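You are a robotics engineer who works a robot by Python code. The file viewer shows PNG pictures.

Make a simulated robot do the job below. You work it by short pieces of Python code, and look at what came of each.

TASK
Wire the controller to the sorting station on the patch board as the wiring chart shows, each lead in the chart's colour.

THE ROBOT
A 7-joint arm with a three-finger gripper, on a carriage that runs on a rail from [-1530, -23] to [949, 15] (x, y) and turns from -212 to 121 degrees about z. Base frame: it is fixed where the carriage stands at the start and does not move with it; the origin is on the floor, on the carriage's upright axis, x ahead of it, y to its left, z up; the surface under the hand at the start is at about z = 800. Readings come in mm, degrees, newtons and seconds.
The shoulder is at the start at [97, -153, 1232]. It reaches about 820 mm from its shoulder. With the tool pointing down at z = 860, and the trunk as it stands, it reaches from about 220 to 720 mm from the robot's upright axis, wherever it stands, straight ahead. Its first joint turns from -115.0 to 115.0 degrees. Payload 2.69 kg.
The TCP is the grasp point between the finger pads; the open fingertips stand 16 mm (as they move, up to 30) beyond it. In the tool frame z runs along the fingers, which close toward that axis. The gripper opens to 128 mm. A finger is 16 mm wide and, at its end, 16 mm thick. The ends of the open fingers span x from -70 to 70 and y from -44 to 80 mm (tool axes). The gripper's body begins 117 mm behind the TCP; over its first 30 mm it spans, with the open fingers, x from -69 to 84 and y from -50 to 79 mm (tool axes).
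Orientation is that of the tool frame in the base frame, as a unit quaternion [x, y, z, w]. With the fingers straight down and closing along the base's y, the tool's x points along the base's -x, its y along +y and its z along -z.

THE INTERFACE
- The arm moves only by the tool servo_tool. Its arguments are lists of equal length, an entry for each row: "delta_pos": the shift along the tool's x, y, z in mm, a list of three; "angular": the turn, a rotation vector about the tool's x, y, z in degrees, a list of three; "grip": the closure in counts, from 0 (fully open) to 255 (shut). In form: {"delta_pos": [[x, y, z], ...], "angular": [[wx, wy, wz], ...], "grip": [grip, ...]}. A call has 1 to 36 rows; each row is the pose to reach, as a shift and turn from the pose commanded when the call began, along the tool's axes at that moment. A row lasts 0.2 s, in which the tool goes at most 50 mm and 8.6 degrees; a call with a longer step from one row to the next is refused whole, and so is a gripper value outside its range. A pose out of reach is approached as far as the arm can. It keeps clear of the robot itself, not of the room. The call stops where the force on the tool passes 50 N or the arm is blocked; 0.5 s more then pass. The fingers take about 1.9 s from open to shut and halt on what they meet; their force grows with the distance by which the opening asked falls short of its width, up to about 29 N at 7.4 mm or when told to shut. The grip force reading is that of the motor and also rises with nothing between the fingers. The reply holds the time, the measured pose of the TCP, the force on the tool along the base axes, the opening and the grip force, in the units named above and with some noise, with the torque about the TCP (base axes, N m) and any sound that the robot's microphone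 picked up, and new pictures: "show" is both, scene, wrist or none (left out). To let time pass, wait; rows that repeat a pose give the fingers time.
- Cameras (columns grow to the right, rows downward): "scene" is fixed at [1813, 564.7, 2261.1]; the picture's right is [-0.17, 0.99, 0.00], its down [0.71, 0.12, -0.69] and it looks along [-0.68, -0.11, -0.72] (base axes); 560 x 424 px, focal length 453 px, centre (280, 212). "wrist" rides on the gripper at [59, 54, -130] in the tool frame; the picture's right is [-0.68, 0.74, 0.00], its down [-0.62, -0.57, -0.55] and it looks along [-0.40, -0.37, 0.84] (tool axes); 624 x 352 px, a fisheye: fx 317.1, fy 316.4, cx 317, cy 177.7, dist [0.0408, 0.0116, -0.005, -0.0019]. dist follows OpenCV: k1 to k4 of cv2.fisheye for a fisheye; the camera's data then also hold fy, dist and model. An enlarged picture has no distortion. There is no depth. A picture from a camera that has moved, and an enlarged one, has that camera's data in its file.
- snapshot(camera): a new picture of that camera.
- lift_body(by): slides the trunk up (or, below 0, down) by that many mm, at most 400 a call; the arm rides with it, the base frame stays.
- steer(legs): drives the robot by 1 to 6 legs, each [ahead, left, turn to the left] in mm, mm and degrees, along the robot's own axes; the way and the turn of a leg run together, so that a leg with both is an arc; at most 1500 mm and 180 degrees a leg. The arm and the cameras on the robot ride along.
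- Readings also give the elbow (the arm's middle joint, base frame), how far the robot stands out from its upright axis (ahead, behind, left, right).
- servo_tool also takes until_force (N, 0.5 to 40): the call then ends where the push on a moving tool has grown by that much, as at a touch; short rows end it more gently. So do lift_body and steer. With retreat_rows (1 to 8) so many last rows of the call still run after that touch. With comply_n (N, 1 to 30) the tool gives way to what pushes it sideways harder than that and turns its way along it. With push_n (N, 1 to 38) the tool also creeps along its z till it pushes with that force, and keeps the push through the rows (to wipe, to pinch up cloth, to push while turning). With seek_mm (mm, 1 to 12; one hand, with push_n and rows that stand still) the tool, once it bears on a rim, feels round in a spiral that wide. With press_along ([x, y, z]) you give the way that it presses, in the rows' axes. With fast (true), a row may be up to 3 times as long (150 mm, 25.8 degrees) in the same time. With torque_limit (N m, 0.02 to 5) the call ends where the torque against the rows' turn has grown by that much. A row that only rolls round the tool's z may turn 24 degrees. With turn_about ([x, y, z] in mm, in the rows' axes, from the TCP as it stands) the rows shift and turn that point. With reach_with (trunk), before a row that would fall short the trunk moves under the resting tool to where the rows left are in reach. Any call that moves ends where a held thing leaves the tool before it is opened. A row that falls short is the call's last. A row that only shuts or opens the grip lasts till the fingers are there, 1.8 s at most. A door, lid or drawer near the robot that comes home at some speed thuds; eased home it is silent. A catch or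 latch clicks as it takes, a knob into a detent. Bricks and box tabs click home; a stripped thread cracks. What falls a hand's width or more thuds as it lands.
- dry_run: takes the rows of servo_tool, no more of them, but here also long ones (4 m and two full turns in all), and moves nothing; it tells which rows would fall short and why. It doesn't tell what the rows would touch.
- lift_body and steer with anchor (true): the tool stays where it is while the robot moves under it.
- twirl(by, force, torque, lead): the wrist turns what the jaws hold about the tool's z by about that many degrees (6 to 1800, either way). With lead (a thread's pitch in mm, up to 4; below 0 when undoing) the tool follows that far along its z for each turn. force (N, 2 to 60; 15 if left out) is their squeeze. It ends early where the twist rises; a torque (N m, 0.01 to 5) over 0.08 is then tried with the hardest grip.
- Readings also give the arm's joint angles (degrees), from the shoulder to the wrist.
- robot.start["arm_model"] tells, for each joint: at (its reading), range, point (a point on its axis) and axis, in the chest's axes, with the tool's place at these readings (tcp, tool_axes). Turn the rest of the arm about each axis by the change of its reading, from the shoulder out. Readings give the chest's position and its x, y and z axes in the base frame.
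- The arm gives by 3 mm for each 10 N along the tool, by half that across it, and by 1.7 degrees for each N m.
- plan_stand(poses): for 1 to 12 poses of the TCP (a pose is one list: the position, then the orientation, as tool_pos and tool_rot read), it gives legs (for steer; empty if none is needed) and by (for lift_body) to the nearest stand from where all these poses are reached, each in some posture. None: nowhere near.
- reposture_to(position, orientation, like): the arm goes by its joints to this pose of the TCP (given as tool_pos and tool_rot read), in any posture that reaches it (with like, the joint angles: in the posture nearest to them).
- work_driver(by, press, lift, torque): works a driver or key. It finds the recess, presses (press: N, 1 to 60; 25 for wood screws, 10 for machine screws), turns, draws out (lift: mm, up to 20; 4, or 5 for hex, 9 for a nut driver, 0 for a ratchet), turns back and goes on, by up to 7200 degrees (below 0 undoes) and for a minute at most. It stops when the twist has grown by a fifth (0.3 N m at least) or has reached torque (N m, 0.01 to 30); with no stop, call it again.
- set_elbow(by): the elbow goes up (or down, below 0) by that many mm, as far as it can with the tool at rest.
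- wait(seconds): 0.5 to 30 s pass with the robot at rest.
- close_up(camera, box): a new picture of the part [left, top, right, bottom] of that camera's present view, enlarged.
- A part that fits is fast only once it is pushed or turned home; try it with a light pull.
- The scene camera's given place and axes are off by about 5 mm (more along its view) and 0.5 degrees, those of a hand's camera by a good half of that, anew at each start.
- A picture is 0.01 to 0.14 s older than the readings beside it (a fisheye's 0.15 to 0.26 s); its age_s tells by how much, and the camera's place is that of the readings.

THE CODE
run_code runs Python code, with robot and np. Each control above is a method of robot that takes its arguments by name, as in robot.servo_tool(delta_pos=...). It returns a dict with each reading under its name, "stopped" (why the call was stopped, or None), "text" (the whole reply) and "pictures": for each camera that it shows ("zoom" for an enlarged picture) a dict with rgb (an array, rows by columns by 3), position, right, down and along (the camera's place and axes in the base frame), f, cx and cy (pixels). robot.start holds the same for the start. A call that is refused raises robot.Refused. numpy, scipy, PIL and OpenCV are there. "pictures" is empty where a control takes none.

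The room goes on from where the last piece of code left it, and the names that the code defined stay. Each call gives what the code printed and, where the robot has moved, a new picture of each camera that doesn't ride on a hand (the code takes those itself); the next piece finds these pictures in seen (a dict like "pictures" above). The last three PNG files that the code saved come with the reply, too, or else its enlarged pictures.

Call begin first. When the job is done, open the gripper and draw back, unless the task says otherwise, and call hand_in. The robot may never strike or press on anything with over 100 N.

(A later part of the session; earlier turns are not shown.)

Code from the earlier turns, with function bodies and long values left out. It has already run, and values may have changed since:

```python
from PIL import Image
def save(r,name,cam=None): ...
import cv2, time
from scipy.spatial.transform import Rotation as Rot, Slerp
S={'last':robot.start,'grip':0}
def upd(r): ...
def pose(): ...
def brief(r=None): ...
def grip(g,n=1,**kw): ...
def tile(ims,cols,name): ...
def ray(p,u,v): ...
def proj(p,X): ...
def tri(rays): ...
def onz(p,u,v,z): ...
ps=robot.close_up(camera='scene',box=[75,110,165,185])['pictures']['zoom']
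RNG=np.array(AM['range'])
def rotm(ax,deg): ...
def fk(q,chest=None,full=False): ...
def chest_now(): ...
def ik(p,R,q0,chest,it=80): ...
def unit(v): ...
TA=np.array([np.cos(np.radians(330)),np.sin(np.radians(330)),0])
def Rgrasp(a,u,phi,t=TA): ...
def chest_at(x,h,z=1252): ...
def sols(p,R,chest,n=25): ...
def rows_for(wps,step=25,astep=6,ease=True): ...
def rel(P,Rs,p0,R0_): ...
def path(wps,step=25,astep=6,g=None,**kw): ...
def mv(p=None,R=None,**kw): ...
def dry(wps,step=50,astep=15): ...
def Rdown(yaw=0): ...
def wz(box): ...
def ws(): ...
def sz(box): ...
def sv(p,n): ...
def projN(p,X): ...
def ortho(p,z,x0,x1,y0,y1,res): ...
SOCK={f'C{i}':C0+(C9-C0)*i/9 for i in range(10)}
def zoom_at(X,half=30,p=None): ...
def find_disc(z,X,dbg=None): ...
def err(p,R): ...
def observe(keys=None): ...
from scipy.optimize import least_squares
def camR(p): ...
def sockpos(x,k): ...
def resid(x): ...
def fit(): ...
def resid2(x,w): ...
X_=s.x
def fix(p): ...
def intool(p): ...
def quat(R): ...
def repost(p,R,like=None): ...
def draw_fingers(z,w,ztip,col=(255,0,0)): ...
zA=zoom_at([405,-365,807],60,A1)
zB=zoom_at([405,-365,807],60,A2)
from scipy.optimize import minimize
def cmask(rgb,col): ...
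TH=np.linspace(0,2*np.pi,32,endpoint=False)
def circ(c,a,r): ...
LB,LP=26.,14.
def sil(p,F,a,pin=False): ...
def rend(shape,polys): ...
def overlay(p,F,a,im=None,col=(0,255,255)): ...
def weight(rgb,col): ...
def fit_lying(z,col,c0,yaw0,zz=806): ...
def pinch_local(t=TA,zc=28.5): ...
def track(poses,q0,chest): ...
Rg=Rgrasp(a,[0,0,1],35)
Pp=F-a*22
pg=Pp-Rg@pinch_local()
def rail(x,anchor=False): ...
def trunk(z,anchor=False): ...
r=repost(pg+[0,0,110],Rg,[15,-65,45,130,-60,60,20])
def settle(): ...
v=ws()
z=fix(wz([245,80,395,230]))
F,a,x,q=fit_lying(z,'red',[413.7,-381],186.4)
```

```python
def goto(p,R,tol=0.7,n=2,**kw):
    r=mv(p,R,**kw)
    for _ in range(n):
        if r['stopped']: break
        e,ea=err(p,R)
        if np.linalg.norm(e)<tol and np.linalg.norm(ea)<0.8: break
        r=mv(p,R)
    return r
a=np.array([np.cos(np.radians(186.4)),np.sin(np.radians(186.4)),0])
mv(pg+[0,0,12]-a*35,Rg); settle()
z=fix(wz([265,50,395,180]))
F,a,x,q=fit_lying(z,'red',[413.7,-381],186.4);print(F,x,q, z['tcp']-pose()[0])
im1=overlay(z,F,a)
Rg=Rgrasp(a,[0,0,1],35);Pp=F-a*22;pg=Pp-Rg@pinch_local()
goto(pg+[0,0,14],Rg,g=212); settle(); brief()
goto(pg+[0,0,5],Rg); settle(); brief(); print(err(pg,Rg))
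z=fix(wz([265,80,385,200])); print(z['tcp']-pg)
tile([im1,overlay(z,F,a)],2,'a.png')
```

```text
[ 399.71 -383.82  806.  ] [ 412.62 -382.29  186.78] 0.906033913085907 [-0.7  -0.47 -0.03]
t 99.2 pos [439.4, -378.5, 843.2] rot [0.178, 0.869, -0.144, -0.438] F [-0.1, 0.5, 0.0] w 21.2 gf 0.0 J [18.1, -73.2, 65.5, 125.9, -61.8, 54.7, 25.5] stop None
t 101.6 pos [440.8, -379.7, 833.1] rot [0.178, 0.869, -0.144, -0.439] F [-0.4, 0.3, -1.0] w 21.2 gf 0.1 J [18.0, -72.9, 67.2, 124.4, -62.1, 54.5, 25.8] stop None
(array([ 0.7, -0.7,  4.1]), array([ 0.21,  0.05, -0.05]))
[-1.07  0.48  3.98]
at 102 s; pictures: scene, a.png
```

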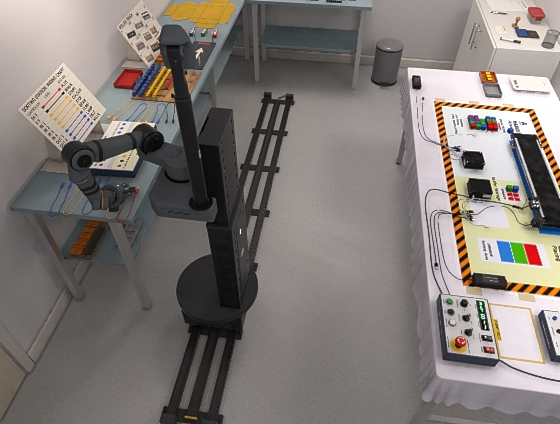

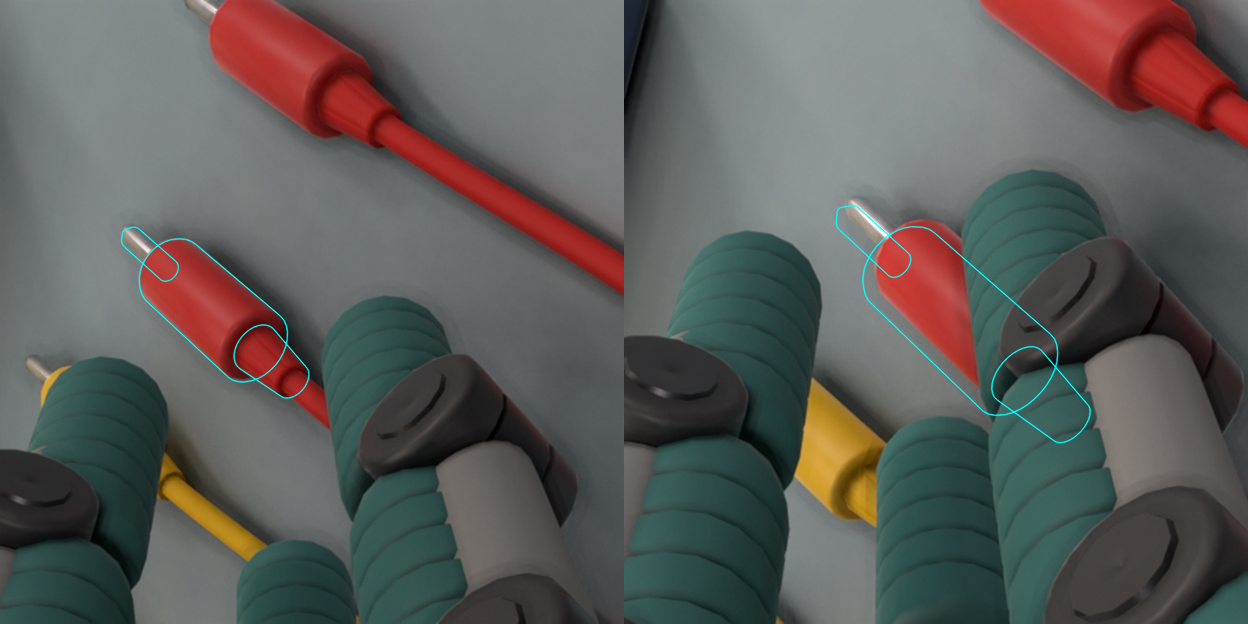

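```python
p,R=pose()
r=mv(p+[0,0,-7],R,step=0.7,until_force=4); brief()
r=settle(); print(r['wrist_force'])
r=grip(219,1); brief()
p,R=pose()
r=mv(p+[0,0,-2],R,step=0.5,until_force=4); brief()
r=grip(255,2); brief(); settle(); brief()
z=fix(wz([265,80,385,200])); im1=z['rgb']
p,R=pose(); r=mv(p+[0,0,25],R,step=5); settle(); brief()
z=fix(wz([265,80,385,200]))
tile([im1,z['rgb']],2,'a.png')
```

```text
STOP: stopped in row 8: the force on the tool changed by as much as was asked; the commanded pose now lies on the row's line, as far along as the tool got
t 103.7 pos [439.8, -379.9, 831.0] rot [0.177, 0.869, -0.146, -0.439] F [-0.4, -0.2, 0.5] w 21.2 gf 0.0 J [18.1, -73.0, 67.8, 124.0, -62.3, 54.3, 26.1] stop stopped in row 8: the force on the tool changed by as much as was asked; the commanded pose now lies on the row's line, as far along as the tool got
[-0.2, 0.6, 0.2]
t 104.8 pos [439.0, -379.6, 830.7] rot [0.178, 0.869, -0.145, -0.438] F [0.9, -0.8, -0.3] w 18.3 gf 0.1 J [18.2, -72.8, 67.8, 123.9, -62.5, 54.4, 26.0] stop None
STOP: stopped in row 4: the force on the tool changed by as much as was asked; the commanded pose now lies on the row's line, as far along as the tool got
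t 106.4 pos [440.4, -379.7, 828.9] rot [0.178, 0.869, -0.145, -0.439] F [1.3, -1.3, 1.1] w 18.3 gf 0.1 J [18.2, -73.0, 68.0, 124.0, -62.5, 54.3, 26.3] stop stopped in row 4: the force on the tool changed by as much as was asked; the commanded pose now lies on the row's line, as far along as the tool got
t 107.4 pos [440.4, -379.7, 828.9] rot [0.177, 0.869, -0.145, -0.439] F [0.1, 0.8, 0.3] w 15.6 gf 28.5 J [18.2, -73.0, 68.0, 123.9, -62.5, 54.3, 26.3] stop None
t 108.0 pos [440.4, -379.7, 828.9] rot [0.177, 0.869, -0.145, -0.439] F [-0.4, 0.4, 0.5] w 15.6 gf 28.5 J [18.2, -73.0, 68.0, 123.9, -62.5, 54.3, 26.3] stop None
t 109.9 pos [439.4, -380.5, 854.5] rot [0.177, 0.869, -0.145, -0.439] F [-0.7, -0.6, -0.6] w 15.6 gf 29.0 J [18.0, -72.6, 62.9, 127.4, -62.0, 55.6, 24.3] stop None
at 110 s; pictures: scene, a.png
```

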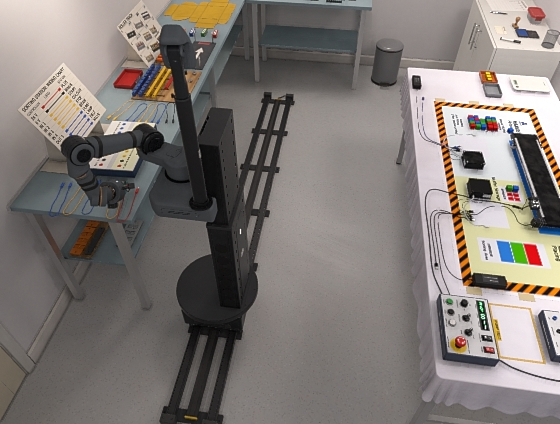

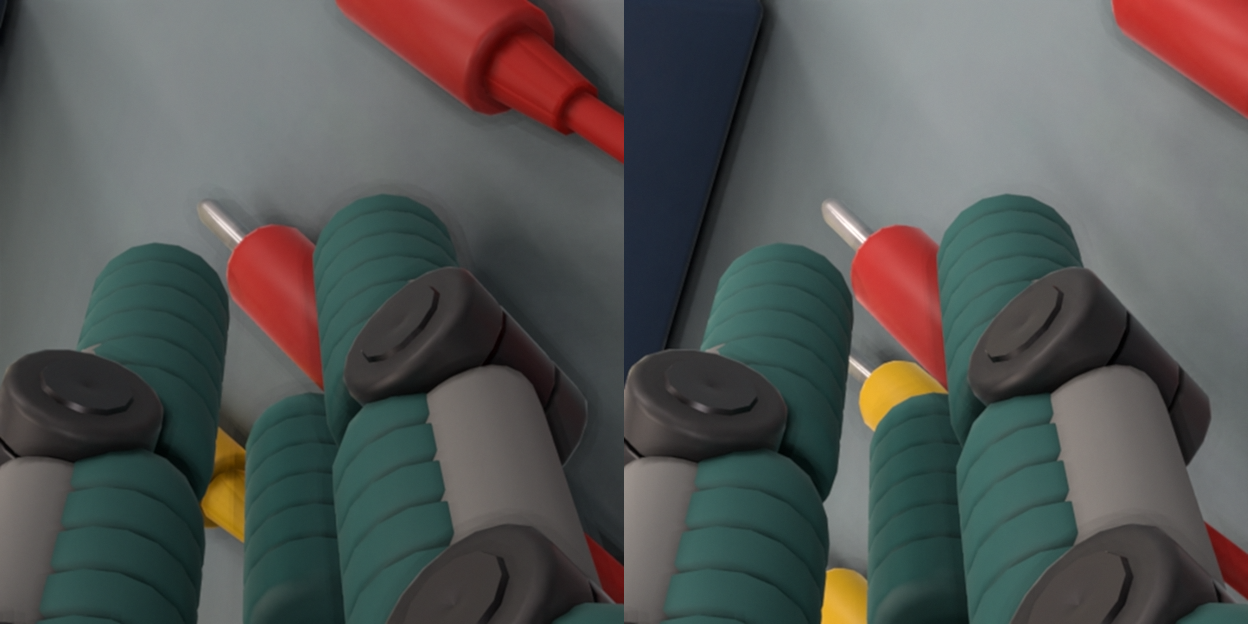

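```python
HB=[288,108,348,168]
def hand_weight(z,col):
    W=cmask(z['rgb'],col).astype(np.float32)*2-1
    q=intool(z); w=S['last']['grip_width']; polys=[]
    for ang in (90,330):
        c=(w/2+8)*np.array([np.cos(np.radians(ang)),np.sin(np.radians(ang)),0])
        P=np.vstack([circ(c+[0,0,zz],np.array([0,0,1.]),rr) for zz,rr in((29,7.5),(27,8.4),(-15,8.6))])
        polys.append(cv2.convexHull((projN(q,P)-0.5).astype(np.float32))[:,0])
    fm=rend(W.shape,polys)>0.5
    W[fm]=0
    # region right of the near finger is hidden by it
    xs=polys[0][:,0].mean(); W[:,int(xs):]=0
    return W
LAT=np.cross([0,0,1],TA); ZL=np.array([0,0,1.])
def hand_par(x):
    # x: p (pinch to body front), h (offset across, in plane), phi, lat, yaw
    ph=np.radians(x[2]); a=np.cos(ph)*ZL+np.sin(ph)*TA; u=np.cos(ph)*TA-np.sin(ph)*ZL
    a2=unit(a+np.radians(x[4])*LAT)
    return pinch_local()+u*x[1]+LAT*x[3]+a2*x[0],a2
def edge_term(G,q,F,a):
    o=q['position']; n=unit(np.cross(a,F-o)); s=np.linspace(5,11.5,14)
    P=np.vstack([F+np.outer(s,a)+n*1.85,F+np.outer(s,a)-n*1.85])
    uv=(projN(q,P)-0.5).astype(np.float32)
    return cv2.remap(G,uv[:,0][None],uv[:,1][None],cv2.INTER_LINEAR).mean()
def fit_hand(z,col,x0=(22,0,35,0,0),sig=(4,0.7,10,0.4,1.5)):
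    q=intool(z);W=hand_weight(z,col);x0=np.array(x0,float);sig=np.array(sig,float)
    g=cv2.GaussianBlur(z['rgb'].astype(np.float32),(0,0),2)
    G=np.sqrt((cv2.Sobel(g,-1,1,0)**2+cv2.Sobel(g,-1,0,1)**2).sum(2)); G=np.minimum(G,40)/40
    def cost(x):
        F,a=hand_par(x)
        return -(rend(W.shape,sil(q,F,a))*W).sum()+60*(((x-x0)/sig)**2).sum()-600*edge_term(G,q,F,a)
    best=None
    for d in (0,-8,8):
        xs=x0+[0,0,d,0,0]
        s=minimize(cost,xs,method='Nelder-Mead',options=dict(initial_simplex=np.vstack([xs,xs+np.diag([2,.6,4,.3,1])]),xatol=0.03,fatol=1,maxfev=700))
        if best is None or s.fun<best.fun:best=s
    F,a=hand_par(best.x); m=rend(W.shape,sil(q,F,a))
    return F,a,best.x,(m*W).sum()/max((m*np.abs(W)).sum(),1),overlay(q,F,a)
z=wz(HB);t0=time.time();Fh,ah,xh,q,im=fit_hand(z,'red');print(Fh,ah,xh,q,time.time()-t0)
W=hand_weight(z,'red')
tile([im,np.repeat(((W+1)*127).astype(np.uint8)[...,None],3,2)],2,'a.png')
```

```text
[ 1.82 -1.37 46.52] [ 0.44 -0.29  0.85] [20.78 -0.63 31.63  0.29 -1.55] 0.95532614 1.0169529914855957
at 110 s; pictures: a.png
```

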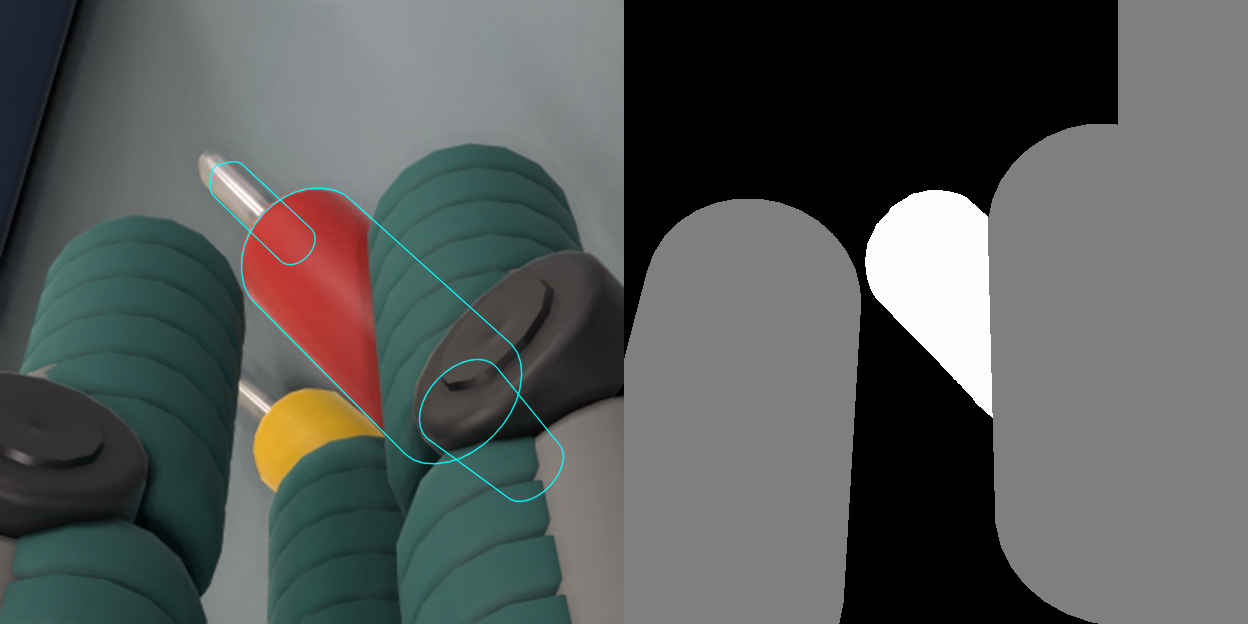

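```python
LP=13.6
def pinpoly(q,F,a):
    pr=[(0,1.9),(LP-4,1.85),(LP-1.5,1.6),(LP,0.6)]
    return cv2.convexHull((projN(q,np.vstack([circ(F+a*s,a,r) for s,r in pr]))-0.5).astype(np.float32))[:,0]
def overlay(p,F,a,im=None,col=(0,255,255)):
    im=p['rgb'].copy() if im is None else im
    for q in sil(p,F,a)+[pinpoly(p,F,a)]: cv2.polylines(im,[np.round(q*16).astype(np.int32)],True,col,1,cv2.LINE_AA,4)
    return im
def pin_weight(z,col,F,a):
    q=intool(z); rgb=cv2.GaussianBlur(z['rgb'],(0,0),1.2).astype(np.float32)
    zone=rend(rgb.shape[:2],[cv2.convexHull((projN(q,np.vstack([circ(F+a*s,a,4.0) for s in(2,LP+6)]))).astype(np.float32))[:,0]])>0.5
    body=cv2.dilate(cmask(z['rgb'],col).astype(np.uint8),np.ones((9,9)))>0
    ring=(cv2.dilate(zone.astype(np.uint8),np.ones((15,15)))>0)&~zone&~body
    bg=np.median(rgb[ring],0)
    d=np.abs(rgb-bg); ch=np.abs((rgb[...,0]-rgb[...,2])-(bg[0]-bg[2]))
    m=((d.max(2)>22)|(ch>9)).astype(np.uint8); m=cv2.morphologyEx(m,cv2.MORPH_CLOSE,np.ones((7,7)))
    W=(m*2.-1)*(zone&~body)
    return W.astype(np.float32)
def fit_hand(z,col,x0=(22,0,35,0,0),sig=(4,0.7,10,0.4,1.5),pin=True):
    q=intool(z);W=hand_weight(z,col);x0=np.array(x0,float);sig=np.array(sig,float);Wp=None
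    def cost(x):
        F,a=hand_par(x)
        c=-(rend(W.shape,sil(q,F,a))*W).sum()+30*(((x-x0)/sig)**2).sum()
        if Wp is not None: c-=2*(rend(W.shape,[pinpoly(q,F,a)])*Wp).sum()
        return c
    def opt(starts):
        best=None
        for xs in starts:
            s=minimize(cost,xs,method='Nelder-Mead',options=dict(initial_simplex=np.vstack([xs,xs+np.diag([2,.6,4,.3,1])]),xatol=0.03,fatol=1,maxfev=700))
            if best is None or s.fun<best.fun:best=s
        return best.x
    x=opt([x0+[0,0,d,0,0] for d in(0,-8,8)])
    if pin:
        Wp=pin_weight(z,col,*hand_par(x)); x=opt([x,x0]); x=opt([x])
    F,a=hand_par(x); m=rend(W.shape,sil(q,F,a))
    S['Wp']=Wp
    return F,a,x,(m*W).sum()/max((m*np.abs(W)).sum(),1),overlay(q,F,a)
Fh,ah,xh,q,im=fit_hand(z,'red');print(Fh,ah,xh,q)
tile([im,np.repeat(((S['Wp']+1)*127).astype(np.uint8)[...,None],3,2)],2,'a.png')
```

```text
[ 2.7  -0.94 44.95] [ 0.53 -0.28  0.8 ] [19.72 -1.09 36.71  0.06  1.4 ] 0.93758154
at 110 s; pictures: a.png
```

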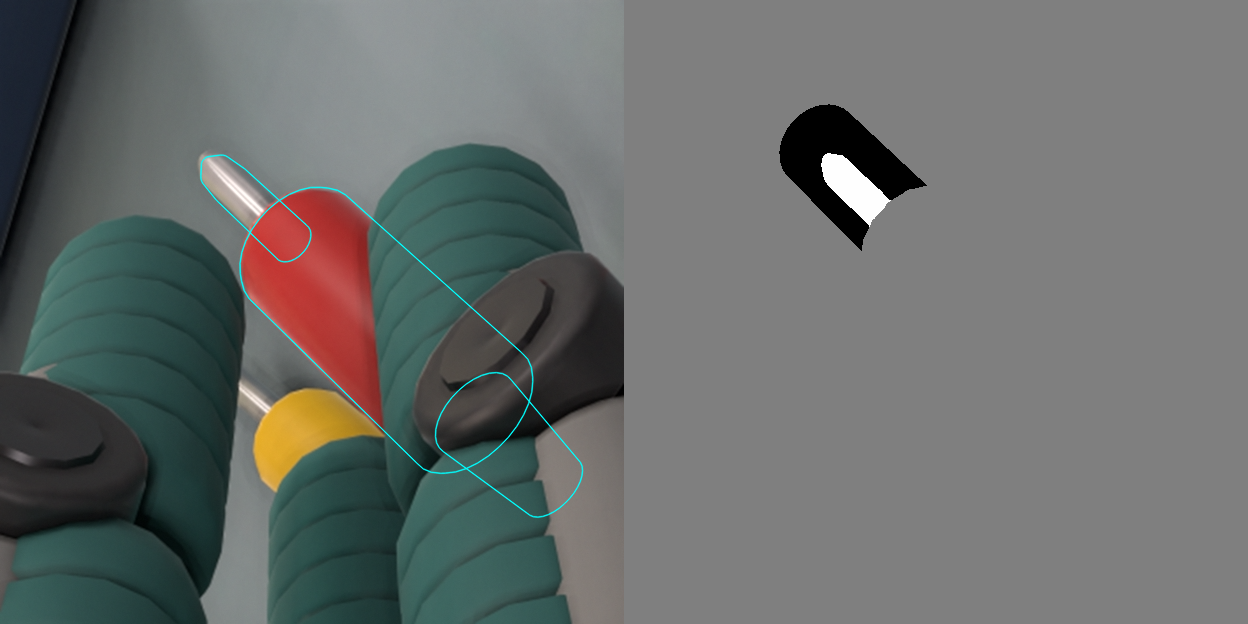

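```python
def Rins(ah,u,a=(0,0,-1)):
    a=unit(a);u=unit(np.array(u,float)-a*(np.array(u,float)@a))
    uh=unit(TA-ah*(TA@ah))
    return np.c_[a,u,np.cross(a,u)]@np.c_[ah,uh,np.cross(ah,uh)].T
def tipw():
    p,R=pose(); return p+R@(H['F']+H['a']*LP)
def ptip(T,R): return (np.array(T,float)-R@(H['F']+H['a']*LP),R)
H={'F':Fh,'a':ah,'x':xh}
p,R=pose();print(tipw(),SOCK['S0'])
Ri=Rins(ah,[-1,0,0])
Rm=R@Rot.from_rotvec(Rot.from_matrix(R.T@Ri).as_rotvec()*0.5).as_matrix()
wps=[ptip([380,-390,885],R),ptip([345,-440,890],Rm),ptip(SOCK['S0']+[0,0,30],Ri)]
print(dry(wps))
for q,e in track(list(zip(*rows_for(wps,40,12))),S['last']['joint angles'],chest_now()): print(q.round(0),round(e,1))
```

```text
[ 387.61 -385.81  831.49] [ 299.97 -466.    849.6 ]
every row is in reach
[ 18. -72.  57. 131. -62.  58.  21.] 0.0
[ 17. -70.  51. 134. -62.  60.  18.] 0.0
[ 25. -69.  39. 139. -64.  52.  15.] 0.1
[ 32. -64.  28. 142. -64.  43.   7.] 0.0
[ 36. -53.  20. 142. -55.  34. -12.] 0.0
[ 39. -41.  17. 138. -30.  28. -47.] 0.0
[ 49. -38.  21. 130.  -2.  32. -85.] 0.0
[  57.  -36.   28.  119.   11.   44. -112.] 0.1
[  61.  -31.   38.  107.   14.   60. -128.] 0.0
[  63.  -25.   49.   92.   11.   78. -139.] 0.0
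at 110 s; pictures: scene
```

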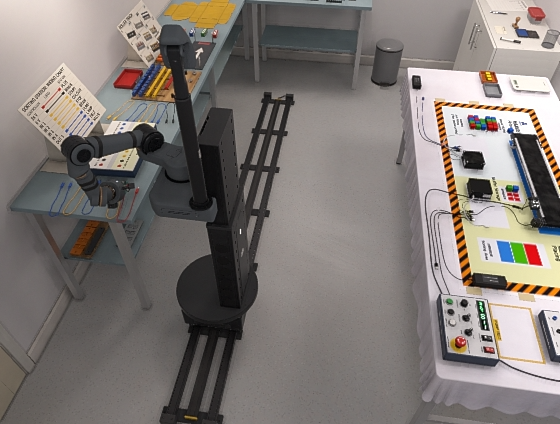

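```python
r=path(wps,step=15,astep=4); settle(); brief(); print(tipw())
v=ws(); s1=sz([40,120,160,230])
z=wz([268,80,368,180])
im=overlay(intool(z),H['F'],H['a'])
tile([v['rgb'],s1['rgb']],2,'a.png');Image.fromarray(im).save('b.png')
```

```text
t 116.5 pos [274.3, -463.5, 929.8] rot [0.25, 0.915, 0.067, 0.308] F [0.4, 0.2, 0.1] w 15.6 gf 29.0 J [68.0, -31.7, 50.1, 89.8, 11.5, 78.0, -138.0] stop None
[ 298.93 -464.39  878.5 ]
at 117 s; pictures: scene, a.png, b.png
```

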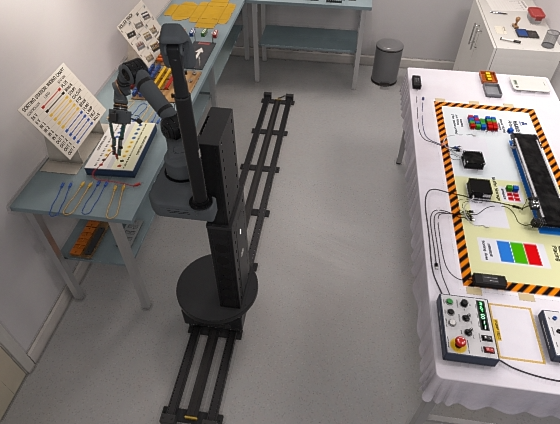

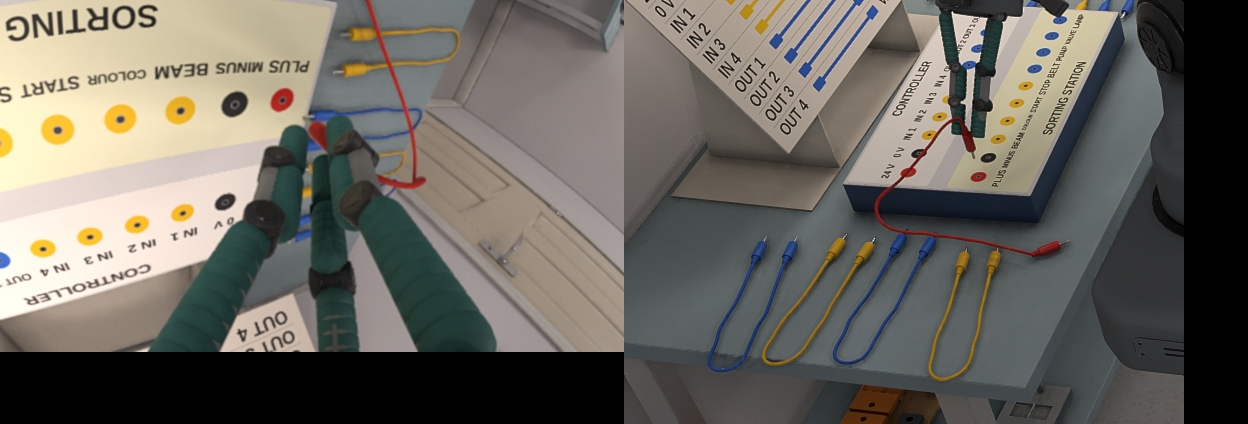

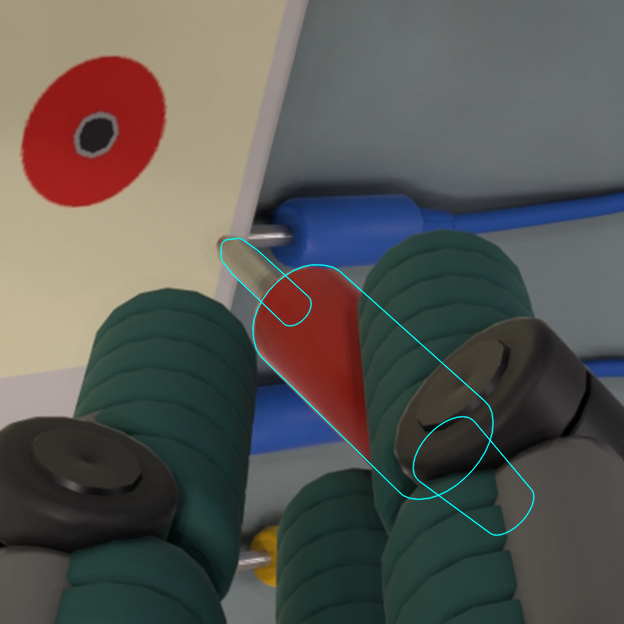

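```python
COL={0:'red',1:'black',2:'yellow',3:'yellow',4:'yellow',5:'yellow',6:'blue',7:'blue',8:'blue',9:'blue'}
def find_sock(z,k,rng=6):
    X=SOCK[k];res=0.1;Hh=18
    o=ortho(z,X[2],X[0]-Hh,X[0]+Hh,X[1]-Hh,X[1]+Hh,res)
    hsv=cv2.cvtColor(cv2.GaussianBlur(o,(0,0),1),cv2.COLOR_RGB2HSV).astype(int)
    col=COL[int(k[1])]
    if col=='black': m=(hsv[...,2]<85)&(hsv[...,1]<90)&(o.sum(2)>0)
    else: m=cmask(o,col)
    brd=(~m)&(hsv[...,2]>95)&(hsv[...,1]<125)&~cmask(o,'green')
    m=cv2.GaussianBlur(m.astype(np.float32),(0,0),2);brd=cv2.GaussianBlur(brd.astype(np.float32),(0,0),2)
    th=np.linspace(0,2*np.pi,72,endpoint=False);n=int(rng/res);c=int(Hh/res)
    P=60;m=np.pad(m,P);brd=np.pad(brd,P);c+=P
    sc=np.zeros((2*n+1,2*n+1),np.float32)
    for t in th:
        i1,j1=int(round(93*np.sin(t))),int(round(93*np.cos(t)));i2,j2=int(round(97*np.sin(t))),int(round(97*np.cos(t)))
        sc+=m[c-n+i1:c+n+1+i1,c-n+j1:c+n+1+j1]*brd[c-n+i2:c+n+1+i2,c-n+j2:c+n+1+j2]
    sc=cv2.GaussianBlur(sc,(0,0),1);i,j=np.unravel_index(sc.argmax(),sc.shape)
    return X+np.array([(j-n)*res,-(i-n)*res,0]),sc.max()/72
def look_ins(k):
    settle(); z0=wz([268,80,368,180]); z=fix(z0)
    Xs,q=find_sock(z,k)
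    T=z['tcp']+z['Rt']@(H['F']+H['a']*LP)
    im=overlay(intool(z0),H['F'],H['a'])
    for rr in(9.5,2.2):
        cv2.polylines(im,[np.round((projN(z,circ(Xs,ZL,rr))-0.5)*16).astype(np.int32)],True,(0,255,0),1,cv2.LINE_AA,4)
    u=projN(z,np.array([[T[0],T[1],Xs[2]]]))[0]-0.5; cv2.drawMarker(im,(int(round(u[0])),int(round(u[1]))),(255,0,255),cv2.MARKER_CROSS,12,1)
    print(k,'tip-sock',(T-Xs).round(2),'q',round(q,2),'sock dev',(Xs-SOCK[k]).round(1),'cam-read',(z['tcp']-pose()[0]).round(1),'axis',(z['Rt']@H['a']).round(3))
    return T-Xs,q,im
mv(*ptip(SOCK['S0']+[0,0,8],Ri),step=10)
d,q,im1=look_ins('S0')
p,R=pose(); mv(p-d+[0,0,3],Ri,step=3)
d,q,im2=look_ins('S0')
tile([im1,im2],2,'a.png')
```

```text
S0 tip-sock [-0.91  0.46  9.2 ] q 0.37 sock dev [ 0.6 -2.1  0. ] cam-read [1.  0.  1.3] axis [ 0. -0. -1.]
S0 tip-sock [0.6  0.1  3.19] q 0.39 sock dev [ 1.7 -0.3  0. ] cam-read [0.7 0.  0.1] axis [ 0.  0. -1.]
at 120 s; pictures: scene, a.png
```

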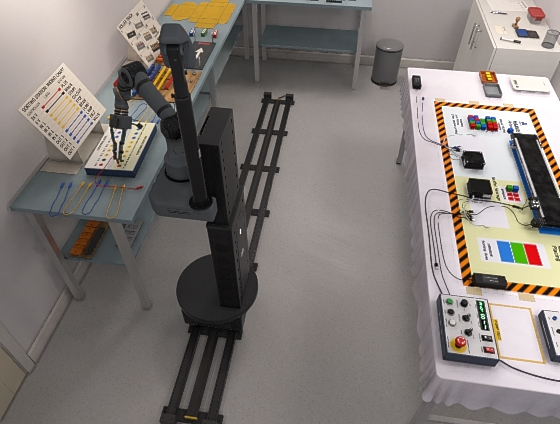

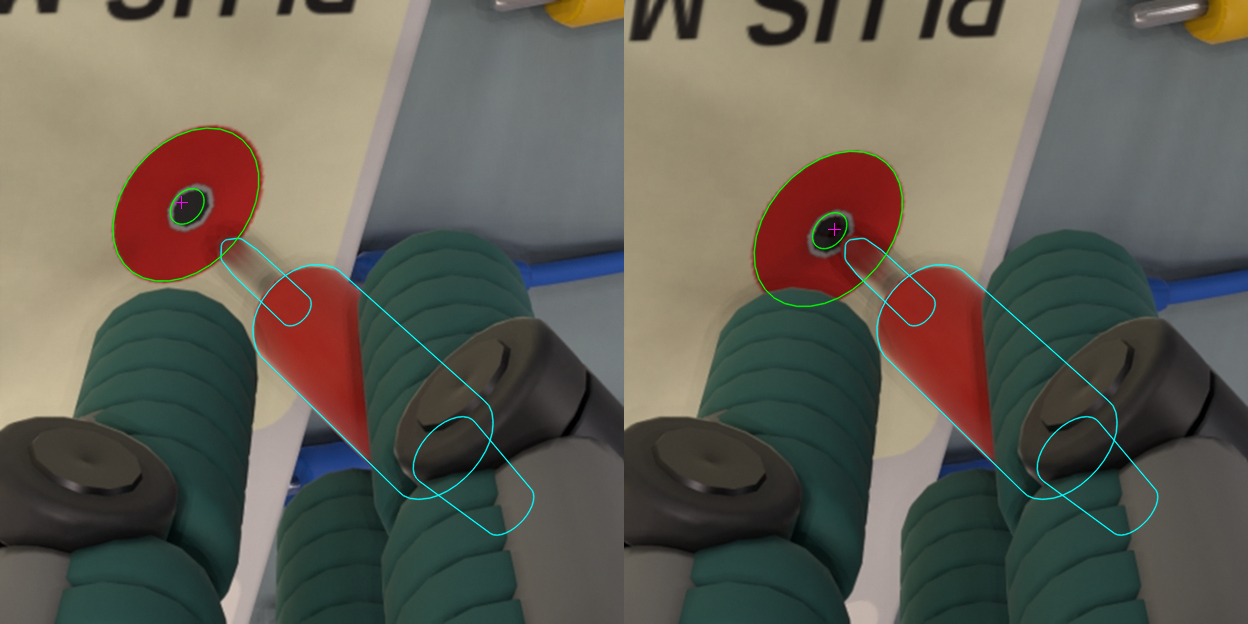

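```python
def down(dz,force,step=0.8,dxy=(0,0)):
    p,R=pose(); n=max(1,int(np.ceil(dz/step)))
    d=[list(map(float,R.T@np.array([dxy[0],dxy[1],-dz*(k+1)/n]))) for k in range(n)]
    r=upd(robot.servo_tool(delta_pos=d,angular=[[0,0,0]]*n,grip=[S['grip']]*n,until_force=force))
    print('down: tip z',round(tipw()[2]-849.6,1),'F',r['wrist_force'],'stop' if r['stopped'] else 'free',[l for l in r['text'].split('\n') if 'sound' in l or 'hear' in l or 'click' in l])
    return r
r=down(8,3); 
d,q,im1=look_ins('S0'); print(S['last']['wrist_force'])
Image.fromarray(im1).save('a.png')
```

```text
down: tip z 0.6 F [-0.5, 0.2, -0.4] stop []
S0 tip-sock [ 0.89 -0.06  0.44] q 0.41 sock dev [0.3 0.2 0. ] cam-read [-0.2 -0.1 -0.2] axis [ 0. -0. -1.]
[-0.7, 0.1, 1.5]
at 123 s; pictures: scene, a.png
```

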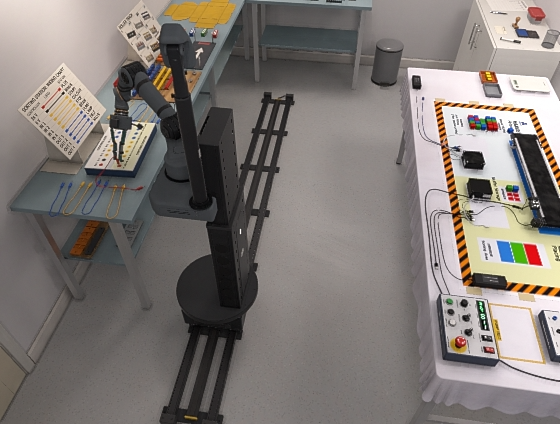

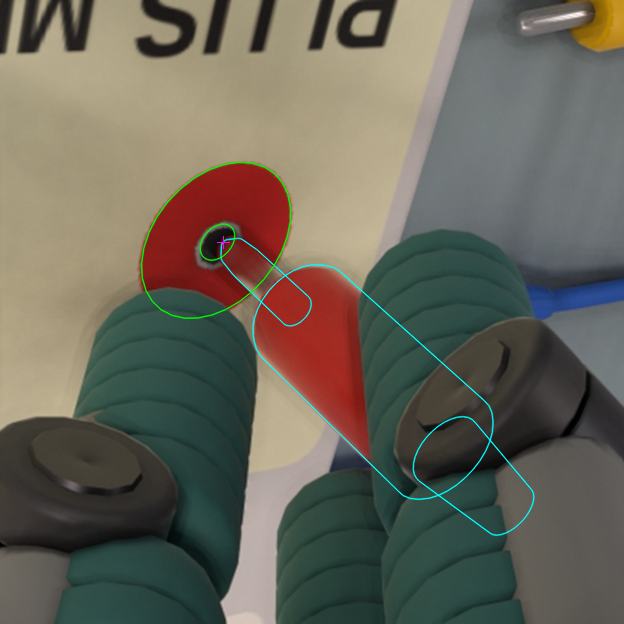

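```python
r=down(6,6,step=0.5,dxy=(-0.9,0.0)); print(r['text'])
d,q,im1=look_ins('S0'); print(S['last']['wrist_force'])
Image.fromarray(im1).save('a.png')
```

```text
down: tip z -5.5 F [-1.3, 0.6, 2.1] free []
clock: 125.4
tool_pos: [275.4, -464.8, 895.4]
tool_rot: [0.25, 0.915, 0.067, 0.308]
wrist_force: [-1.3, 0.6, 2.1]
ft_torque: [0.03, 0.02, 0.02]
grip_width: 15.6
grip_force: 28.8
joint angles: [67.5, -31.4, 55.0, 89.3, 14.3, 73.4, -139.0]
elbow: [205.5, -320.2, 1290.6]
joints allow a turn about the tool's z of: [320.0, -40.0]
trunk travel left (down, up): [-771.0, 219.0]
robot x, y, heading: [496.8, 11.8, -89.1]
stands out: [534.0, 219.0, 665.0, 2236.0]
chest position: [494.5, 7.7, 1153.6]
chest axes: [[0.013, -0.9999, 0.0002], [0.9999, 0.013, 0.0001], [-0.0001, 0.0002, 1.0]]
S0 tip-sock [-0.43  0.45 -4.15] q 0.32 sock dev [ 0.8 -0.6  0. ] cam-read [ 0.3 -0.4  1.4] axis [-0. -0. -1.]
[-1.7, 0.7, 2.7]
at 126 s; pictures: scene, a.png
```

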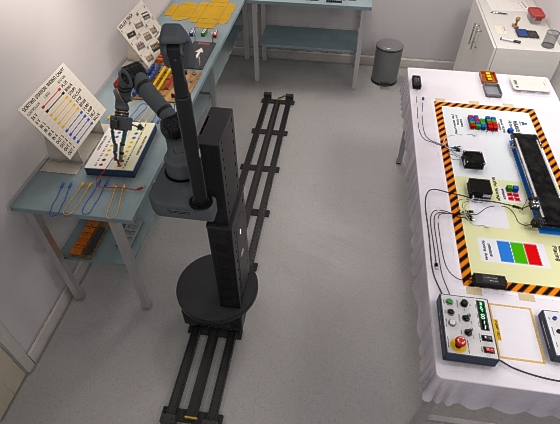

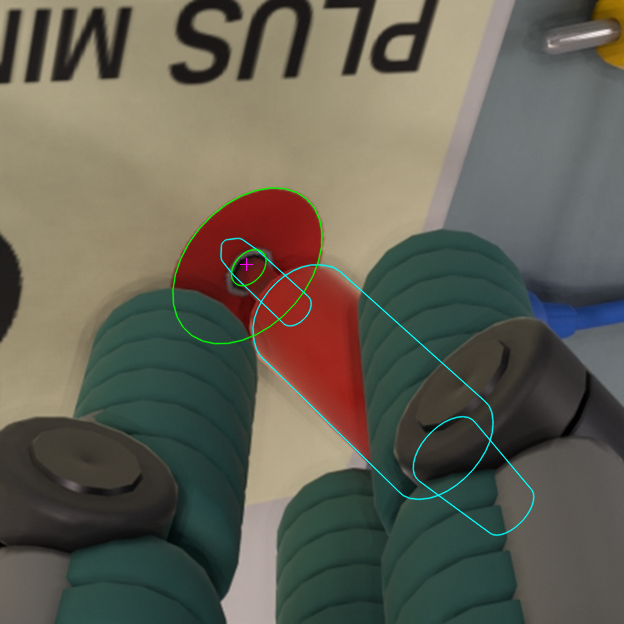

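```python
r=down(4,10,step=0.7); r=settle(); print(r['wrist_force'])
r=down(3,10,step=0.7); r=settle(); print(r['wrist_force'])
r=down(5,12,step=0.5); print(r['text'])
d,q,im1=look_ins('S0'); print(S['last']['wrist_force'])
s1=sz([95,140,135,175])
tile([im1,s1['rgb']],2,'a.png')
```

```text
down: tip z -7.1 F [0.5, -0.6, 7.1] free []
[-0.7, -0.1, 7.6]
down: tip z -8.7 F [-1.1, -0.2, 12.9] free []
[-1.9, -0.3, 11.5]
down: tip z -12.1 F [-2.0, 0.1, 13.4] free ['heard: snap']
clock: 131.9
tool_pos: [275.7, -465.1, 888.5]
tool_rot: [0.252, 0.913, 0.068, 0.314]
wrist_force: [-2.0, 0.1, 13.4]
ft_torque: [0.0, -0.26, -0.01]
grip_width: 15.6
grip_force: 29.0
joint angles: [67.4, -30.9, 56.8, 88.5, 15.0, 73.3, -139.8]
elbow: [199.9, -326.4, 1280.4]
joints allow a turn about the tool's z of: [320.0, -30.0]
trunk travel left (down, up): [-771.0, 219.0]
robot x, y, heading: [496.8, 11.8, -89.1]
stands out: [533.0, 219.0, 665.0, 2236.0]
chest position: [494.7, 9.0, 1154.0]
chest axes: [[0.013, -0.9999, 0.001], [0.9999, 0.013, -0.0001], [0.0001, 0.001, 1.0]]
heard: snap
S0 tip-sock [  0.09   0.42 -12.21] q 0.28 sock dev [ 1.  -0.3  0. ] cam-read [ 0.1  0.2 -0.1] axis [ 0.01 -0.   -1.  ]
[-1.6, -0.3, 12.6]
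at 132 s; pictures: scene, a.png
```

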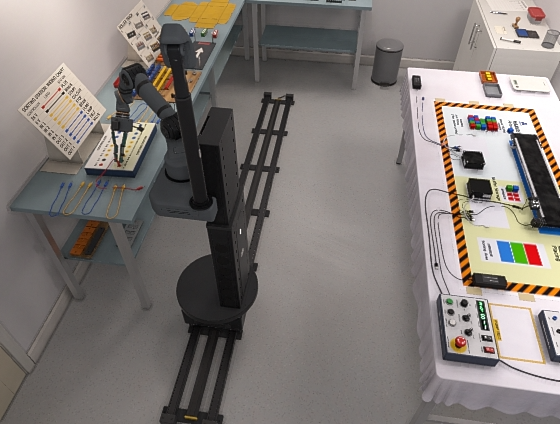

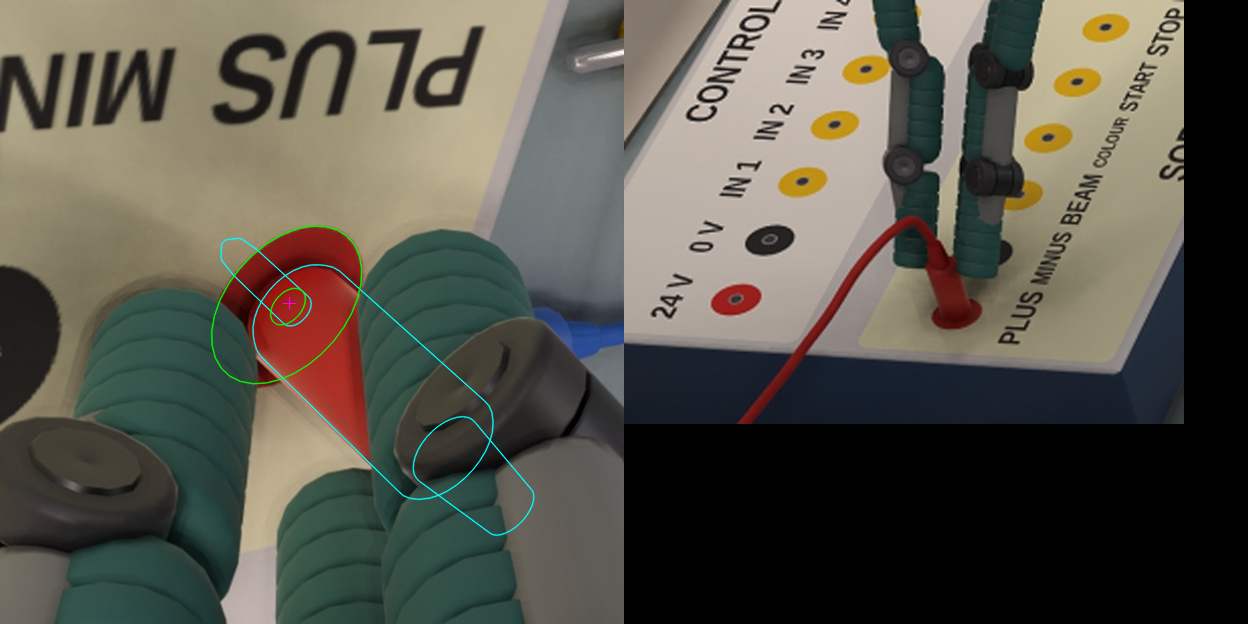

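```python
def fmean():
    r=settle(); return np.array(r.get('mean force',r['wrist_force']))
r=down(1.5,8,step=0.5); print(fmean(),tipw())
def up(dz,step=0.8,**kw):
    p,R=pose(); n=max(1,int(np.ceil(dz/step)))
    d=[list(map(float,R.T@np.array([0,0,dz*(k+1)/n]))) for k in range(n)]
    return upd(robot.servo_tool(delta_pos=d,angular=[[0,0,0]]*n,grip=[S['grip']]*n,**kw))
for dz in (3,2,1,1,1):
    r=up(dz); f=fmean(); print(f,tipw(),[l for l in r['text'].split('\n') if 'heard' in l])
    if f[2]<-1.5: break
```

```text
down: tip z -12.2 F [-2.6, -1.9, 17.3] free []
[-2.17 -0.13 17.92] [ 300.99 -466.03  837.47]
[-0.53 -0.24  7.18] [ 300.99 -466.06  837.57] []
[-1.2   0.8   5.44] [ 300.98 -466.19  837.56] []
[-0.3   0.25  2.57] [ 300.83 -466.28  837.49] []
[-0.11  0.25 -0.12] [ 300.74 -466.13  837.45] []
[-2.35 -0.35 -2.87] [ 300.53 -465.23  837.2 ] []
at 140 s; pictures: scene
```

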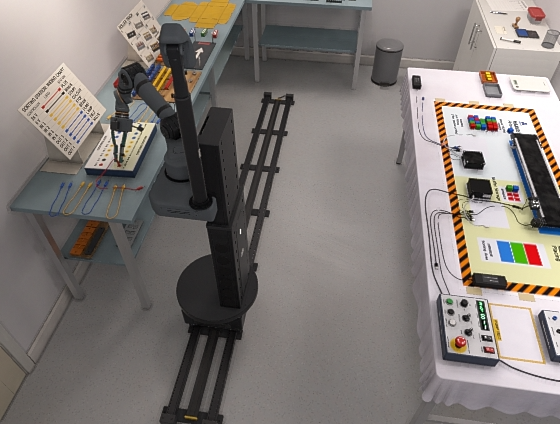

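```python
def release(back=60):
    r=grip(214,2); print('open F',r['wrist_force'],r['grip_width'])
    p,R=pose()
    r=path([(p-R[:,2]*8+[0,0,2],R)],step=3,g=210)
    r=path([(p-R[:,2]*back+[0,0,10],R)],step=12,g=205)
    return r
down(1,8)
release(70); settle(); brief()
v=ws(); s1=sz([70,135,160,205])
tile([v['rgb'],s1['rgb']],2,'a.png')
```

```text
down: tip z -12.3 F [-1.0, 0.6, -1.1] free []
open F [0.3, 1.0, -0.7] 20.7
t 144.5 pos [233.4, -463.5, 956.7] rot [0.252, 0.915, 0.073, 0.308] F [1.0, 0.4, -0.5] w 24.5 gf 0.1 J [66.8, -25.9, 51.2, 79.8, 2.5, 90.4, -140.1] stop None
at 144 s; pictures: scene, a.png
```

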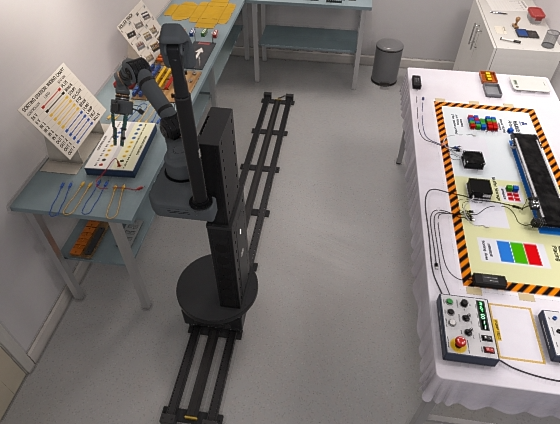

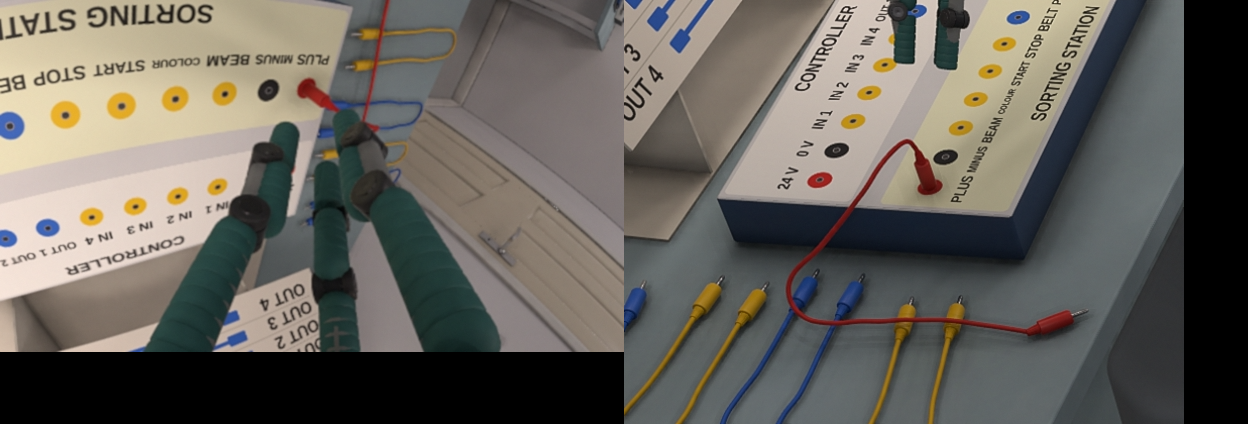

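```python
pts_=[('C0',(173.3,310)),('S0',(276,316)),('C9',(302.5,80.5)),('S9',(396,86.5))]
def sfix(p,x=None):
    x=SC if x is None else x
    q=dict(p);Rc=camR(p)@Rot.from_rotvec(x[:3]).as_matrix();q['right'],q['down'],q['along']=Rc.T;q['position']=p['position']+x[3:6];return q
def rs_(x): return np.r_[np.concatenate([proj(sfix(ps,x),SOCK[k])-uv for k,uv in pts_]),x[3:]/8,x[:3]/0.01]
s=least_squares(rs_,np.zeros(6),x_scale=[.001]*3+[1]*3);SC=s.x;print(np.degrees(SC[:3]),SC[3:],rs_(SC))
def scene_at(X,half=22):
    u,v=proj(sfix(robot.start['pictures']['scene']),X); return sfix(sz([u-half*1.32,v-half,u+half*1.32,v+half]))
def grid_img(o,x0,y1,res,step=50):
    o=o.copy();h,w=o.shape[:2]
    for x in range(int(np.ceil(x0/step))*step,int(x0+w*res),step):
        j=int((x-x0)/res);cv2.line(o,(j,0),(j,6),(255,255,255),1);cv2.putText(o,str(x),(j-12,17),0,0.35,(255,255,255),1)
        for y in range(int(np.ceil((y1-h*res)/step))*step,int(y1),step):
            i=int((y1-y)/res);cv2.drawMarker(o,(j,i),(255,255,255),cv2.MARKER_CROSS,4,1)
    for y in range(int(np.ceil((y1-h*res)/step))*step,int(y1),step):
        i=int((y1-y)/res);cv2.putText(o,str(y),(0,i+4),0,0.35,(255,255,255),1)
    return o
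def find_bodies(z,col,zz,x0,x1,y0,y1):
    res=0.5;o=ortho(z,zz,x0,x1,y0,y1,res);m=cmask(o,col)&(o.sum(2)>0)
    op=cv2.morphologyEx(m.astype(np.uint8),cv2.MORPH_OPEN,cv2.getStructuringElement(cv2.MORPH_ELLIPSE,(19,19)))
    n,lab,st,cen=cv2.connectedComponentsWithStats(op);out=[]
    for i in range(1,n):
        if not 150<st[i,4]*res*res<900: continue
        ij=np.argwhere(lab==i);P=np.c_[x0+ij[:,1]*res,y1-ij[:,0]*res];c=P.mean(0)
        w_,V=np.linalg.eigh(np.cov(P.T));yaw=np.degrees(np.arctan2(V[1,1],V[0,1]))
        f=[fit_lying(z,col,c,yaw+d,zz) for d in(0,180)]
        f.sort(key=lambda t:-t[3]); out.append(f[0]); print(col,'centre,yaw',f[0][2],'q',round(f[0][3],2),round(f[1][3],2))
    return out
z=scene_at([400,-335,806]);f=find_bodies(z,'red',806,340,460,-400,-290)
Image.fromarray(overlay(z,f[0][0],f[0][1])).save('a.png')
```

```text
[0.18 0.13 0.18] [4.84 0.6  1.65] [-0.4   0.03  0.05  0.39  0.15  0.19  0.23 -0.62  0.61  0.07  0.21  0.31  0.22  0.32]
red centre,yaw [ 390.01 -336.85  130.56] q 0.84 0.65
at 144 s; pictures: a.png
```

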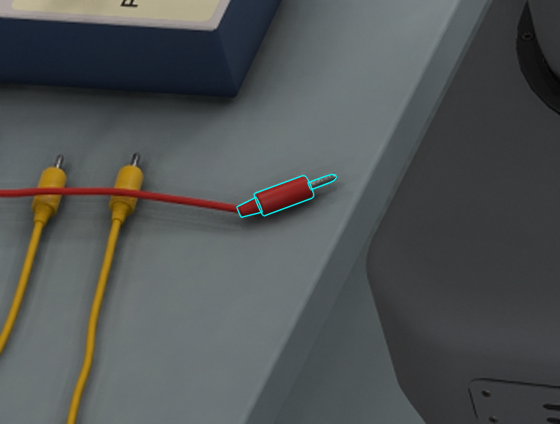

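```python
def sd_box(P,lo,hi):
    lo=np.array(lo,float);hi=np.array(hi,float);d=np.maximum(lo-P,P-hi)
    return np.linalg.norm(np.maximum(d,0),axis=-1)+np.minimum(d.max(-1),0)
CB=np.array([0,-688.,884]);CU=unit([0,-0.55,0.83]);CN=np.cross([-1,0,0],CU)*-1
RB=rotm([0,0,1],np.degrees(X_[3]))
def env_sd(P):
    d=[sd_box(P,[-2000,-900,700],[592,-304,800])]
    Pb=(P-SOCK['C0'])@RB; d.append(sd_box(Pb,[-364,-75,-50],[30,165,0]))
    Pc=np.c_[P[:,0],(P-CB)@CU,(P-CB)@np.array([0,0.83,0.55])]; d.append(sd_box(Pc,[-90,0,-100],[345,305,0]))
    d.append(sd_box(P,[-1500,-900,800],[-330,-320,865]))
    d.append(P[:,1]+930)
    return np.min(d,0)
def seg_d(P,A,B):
    t=np.clip((P-A)@(B-A)/((B-A)@(B-A)),0,1); return np.linalg.norm(P-A-t[:,None]*(B-A),axis=1)
def arm_clear(q,chest):
    p,R,pts,axs=fk(q,chest,True); c,Rc=chest
    wc=p-R[:,2]*280
    P=np.array([pts[3],(pts[3]+pts[2])/2,pts[4],(pts[4]+wc)/2,wc,p-R[:,2]*215]);rad=np.array([70,60,55,50,60,50])
    e=(env_sd(P)-rad).min()
    G=np.array([p-R[:,2]*150,p+R@[62,57,-137],p+R@[-55,0,-135],p-R[:,2]*70,p+R[:,2]*20]);gr=np.array([55,30,22,45,30])
    P2=np.vstack([P[2:],G]);r2=np.r_[rad[2:],gr]
    sh=pts[2].copy()
    s=np.minimum(seg_d(P2,pts[0],sh+[0,0,-100])-75,seg_d(P2,sh+[0,0,-100],sh)-70)
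    s=np.minimum(s,sd_box((P2-c)@Rc,[-200,-115,-240],[150,115,-130]))
    s=np.minimum(s,sd_box((P2-c)@Rc,[-200,-115,-1200],[10,115,700]))
    return e,(s-r2).min()
def qscore(q,chest):
    lim=np.minimum(q-RNG[:,0],RNG[:,1]-q); e,s=arm_clear(q,chest)
    return min(lim[[0,1,2,4,5,6]].min(),lim[3]*2.5,(q[3]-25),abs(q[5])*1.2,(125-abs(q[5])),e*0.6,s*0.6+5)
def plan_pose(p,R,cxs,czs=(1130,1230),n=8,top=6):
    out=[]
    for cx in cxs:
        for cz in czs:
            ch=chest_at(cx,-89,cz)
            for q in sols(p,R,ch,n): out.append((qscore(q,ch),cx,cz,q))
    out.sort(key=lambda t:-t[0]); return out[:top] if top else out
def grasp_pose(F,a,phi=35,p=23):
    R=Rgrasp(a,[0,0,1],phi); ph=np.radians(phi)
    zt=F[2]-6+14.1*np.cos(ph)+27.3*np.sin(ph)+2
    pl=pinch_local(zc=(zt-8.1*np.cos(ph)-F[2])/np.sin(ph))
    return F-a*p-R@pl,R
F,a=f[0][0],f[0][1]
pg,Rg=grasp_pose(F,a);print(pg)
t0=time.time()
for s_,cx,cz,q in plan_pose(pg,Rg,[200,350,500,650,800],top=14): print(round(s_),cx,cz,q.round(0),np.round(arm_clear(q,chest_at(cx,-89,cz))))
print(time.time()-t0)
```

```text
[ 408.88 -358.9   829.21]
58 650 1230 [  0.  17.  85.  91. -73.  67.   8.] [103. 187.]
57 650 1230 [ -4.  24.  85.  90. -75.  68.   7.] [103. 193.]
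57 650 1230 [ 27. -21.  85.  90. -61.  68.   8.] [103. 176.]
56 500 1230 [-27.  31.  85.  90. -60.  69.   8.] [103. 175.]
56 500 1130 [ -3.  -5.  65. 111. -50.  69.   8.] [103.  96.]
54 500 1230 [ 19. -36.  85.  89. -41.  71.   8.] [103. 176.]
53 500 1130 [-28.  33.  66. 106. -60.  72.   4.] [103. 116.]
52 500 1130 [-31.  36.  66. 105. -61.  73.   3.] [103. 121.]
52 650 1230 [ 39. -39.  86.  85. -57.  73.   3.] [103. 185.]
52 650 1130 [-21.  46.  68.  98. -77.  73.  -5.] [103. 171.]
52 500 1130 [-33.  40.  66. 104. -62.  73.   1.] [103. 125.]
51 650 1130 [-24.  50.  68.  97. -78.  74.  -6.] [103. 177.]
51 800 1130 [ 16.  16.  69.  92. -82.  74. -11.] [103. 203.]
51 800 1230 [ 28.  -1.  88.  76. -79.  73.  -7.] [103. 213.]
1.0998899936676025
at 144 s; pictures: none, as the robot has not moved
```

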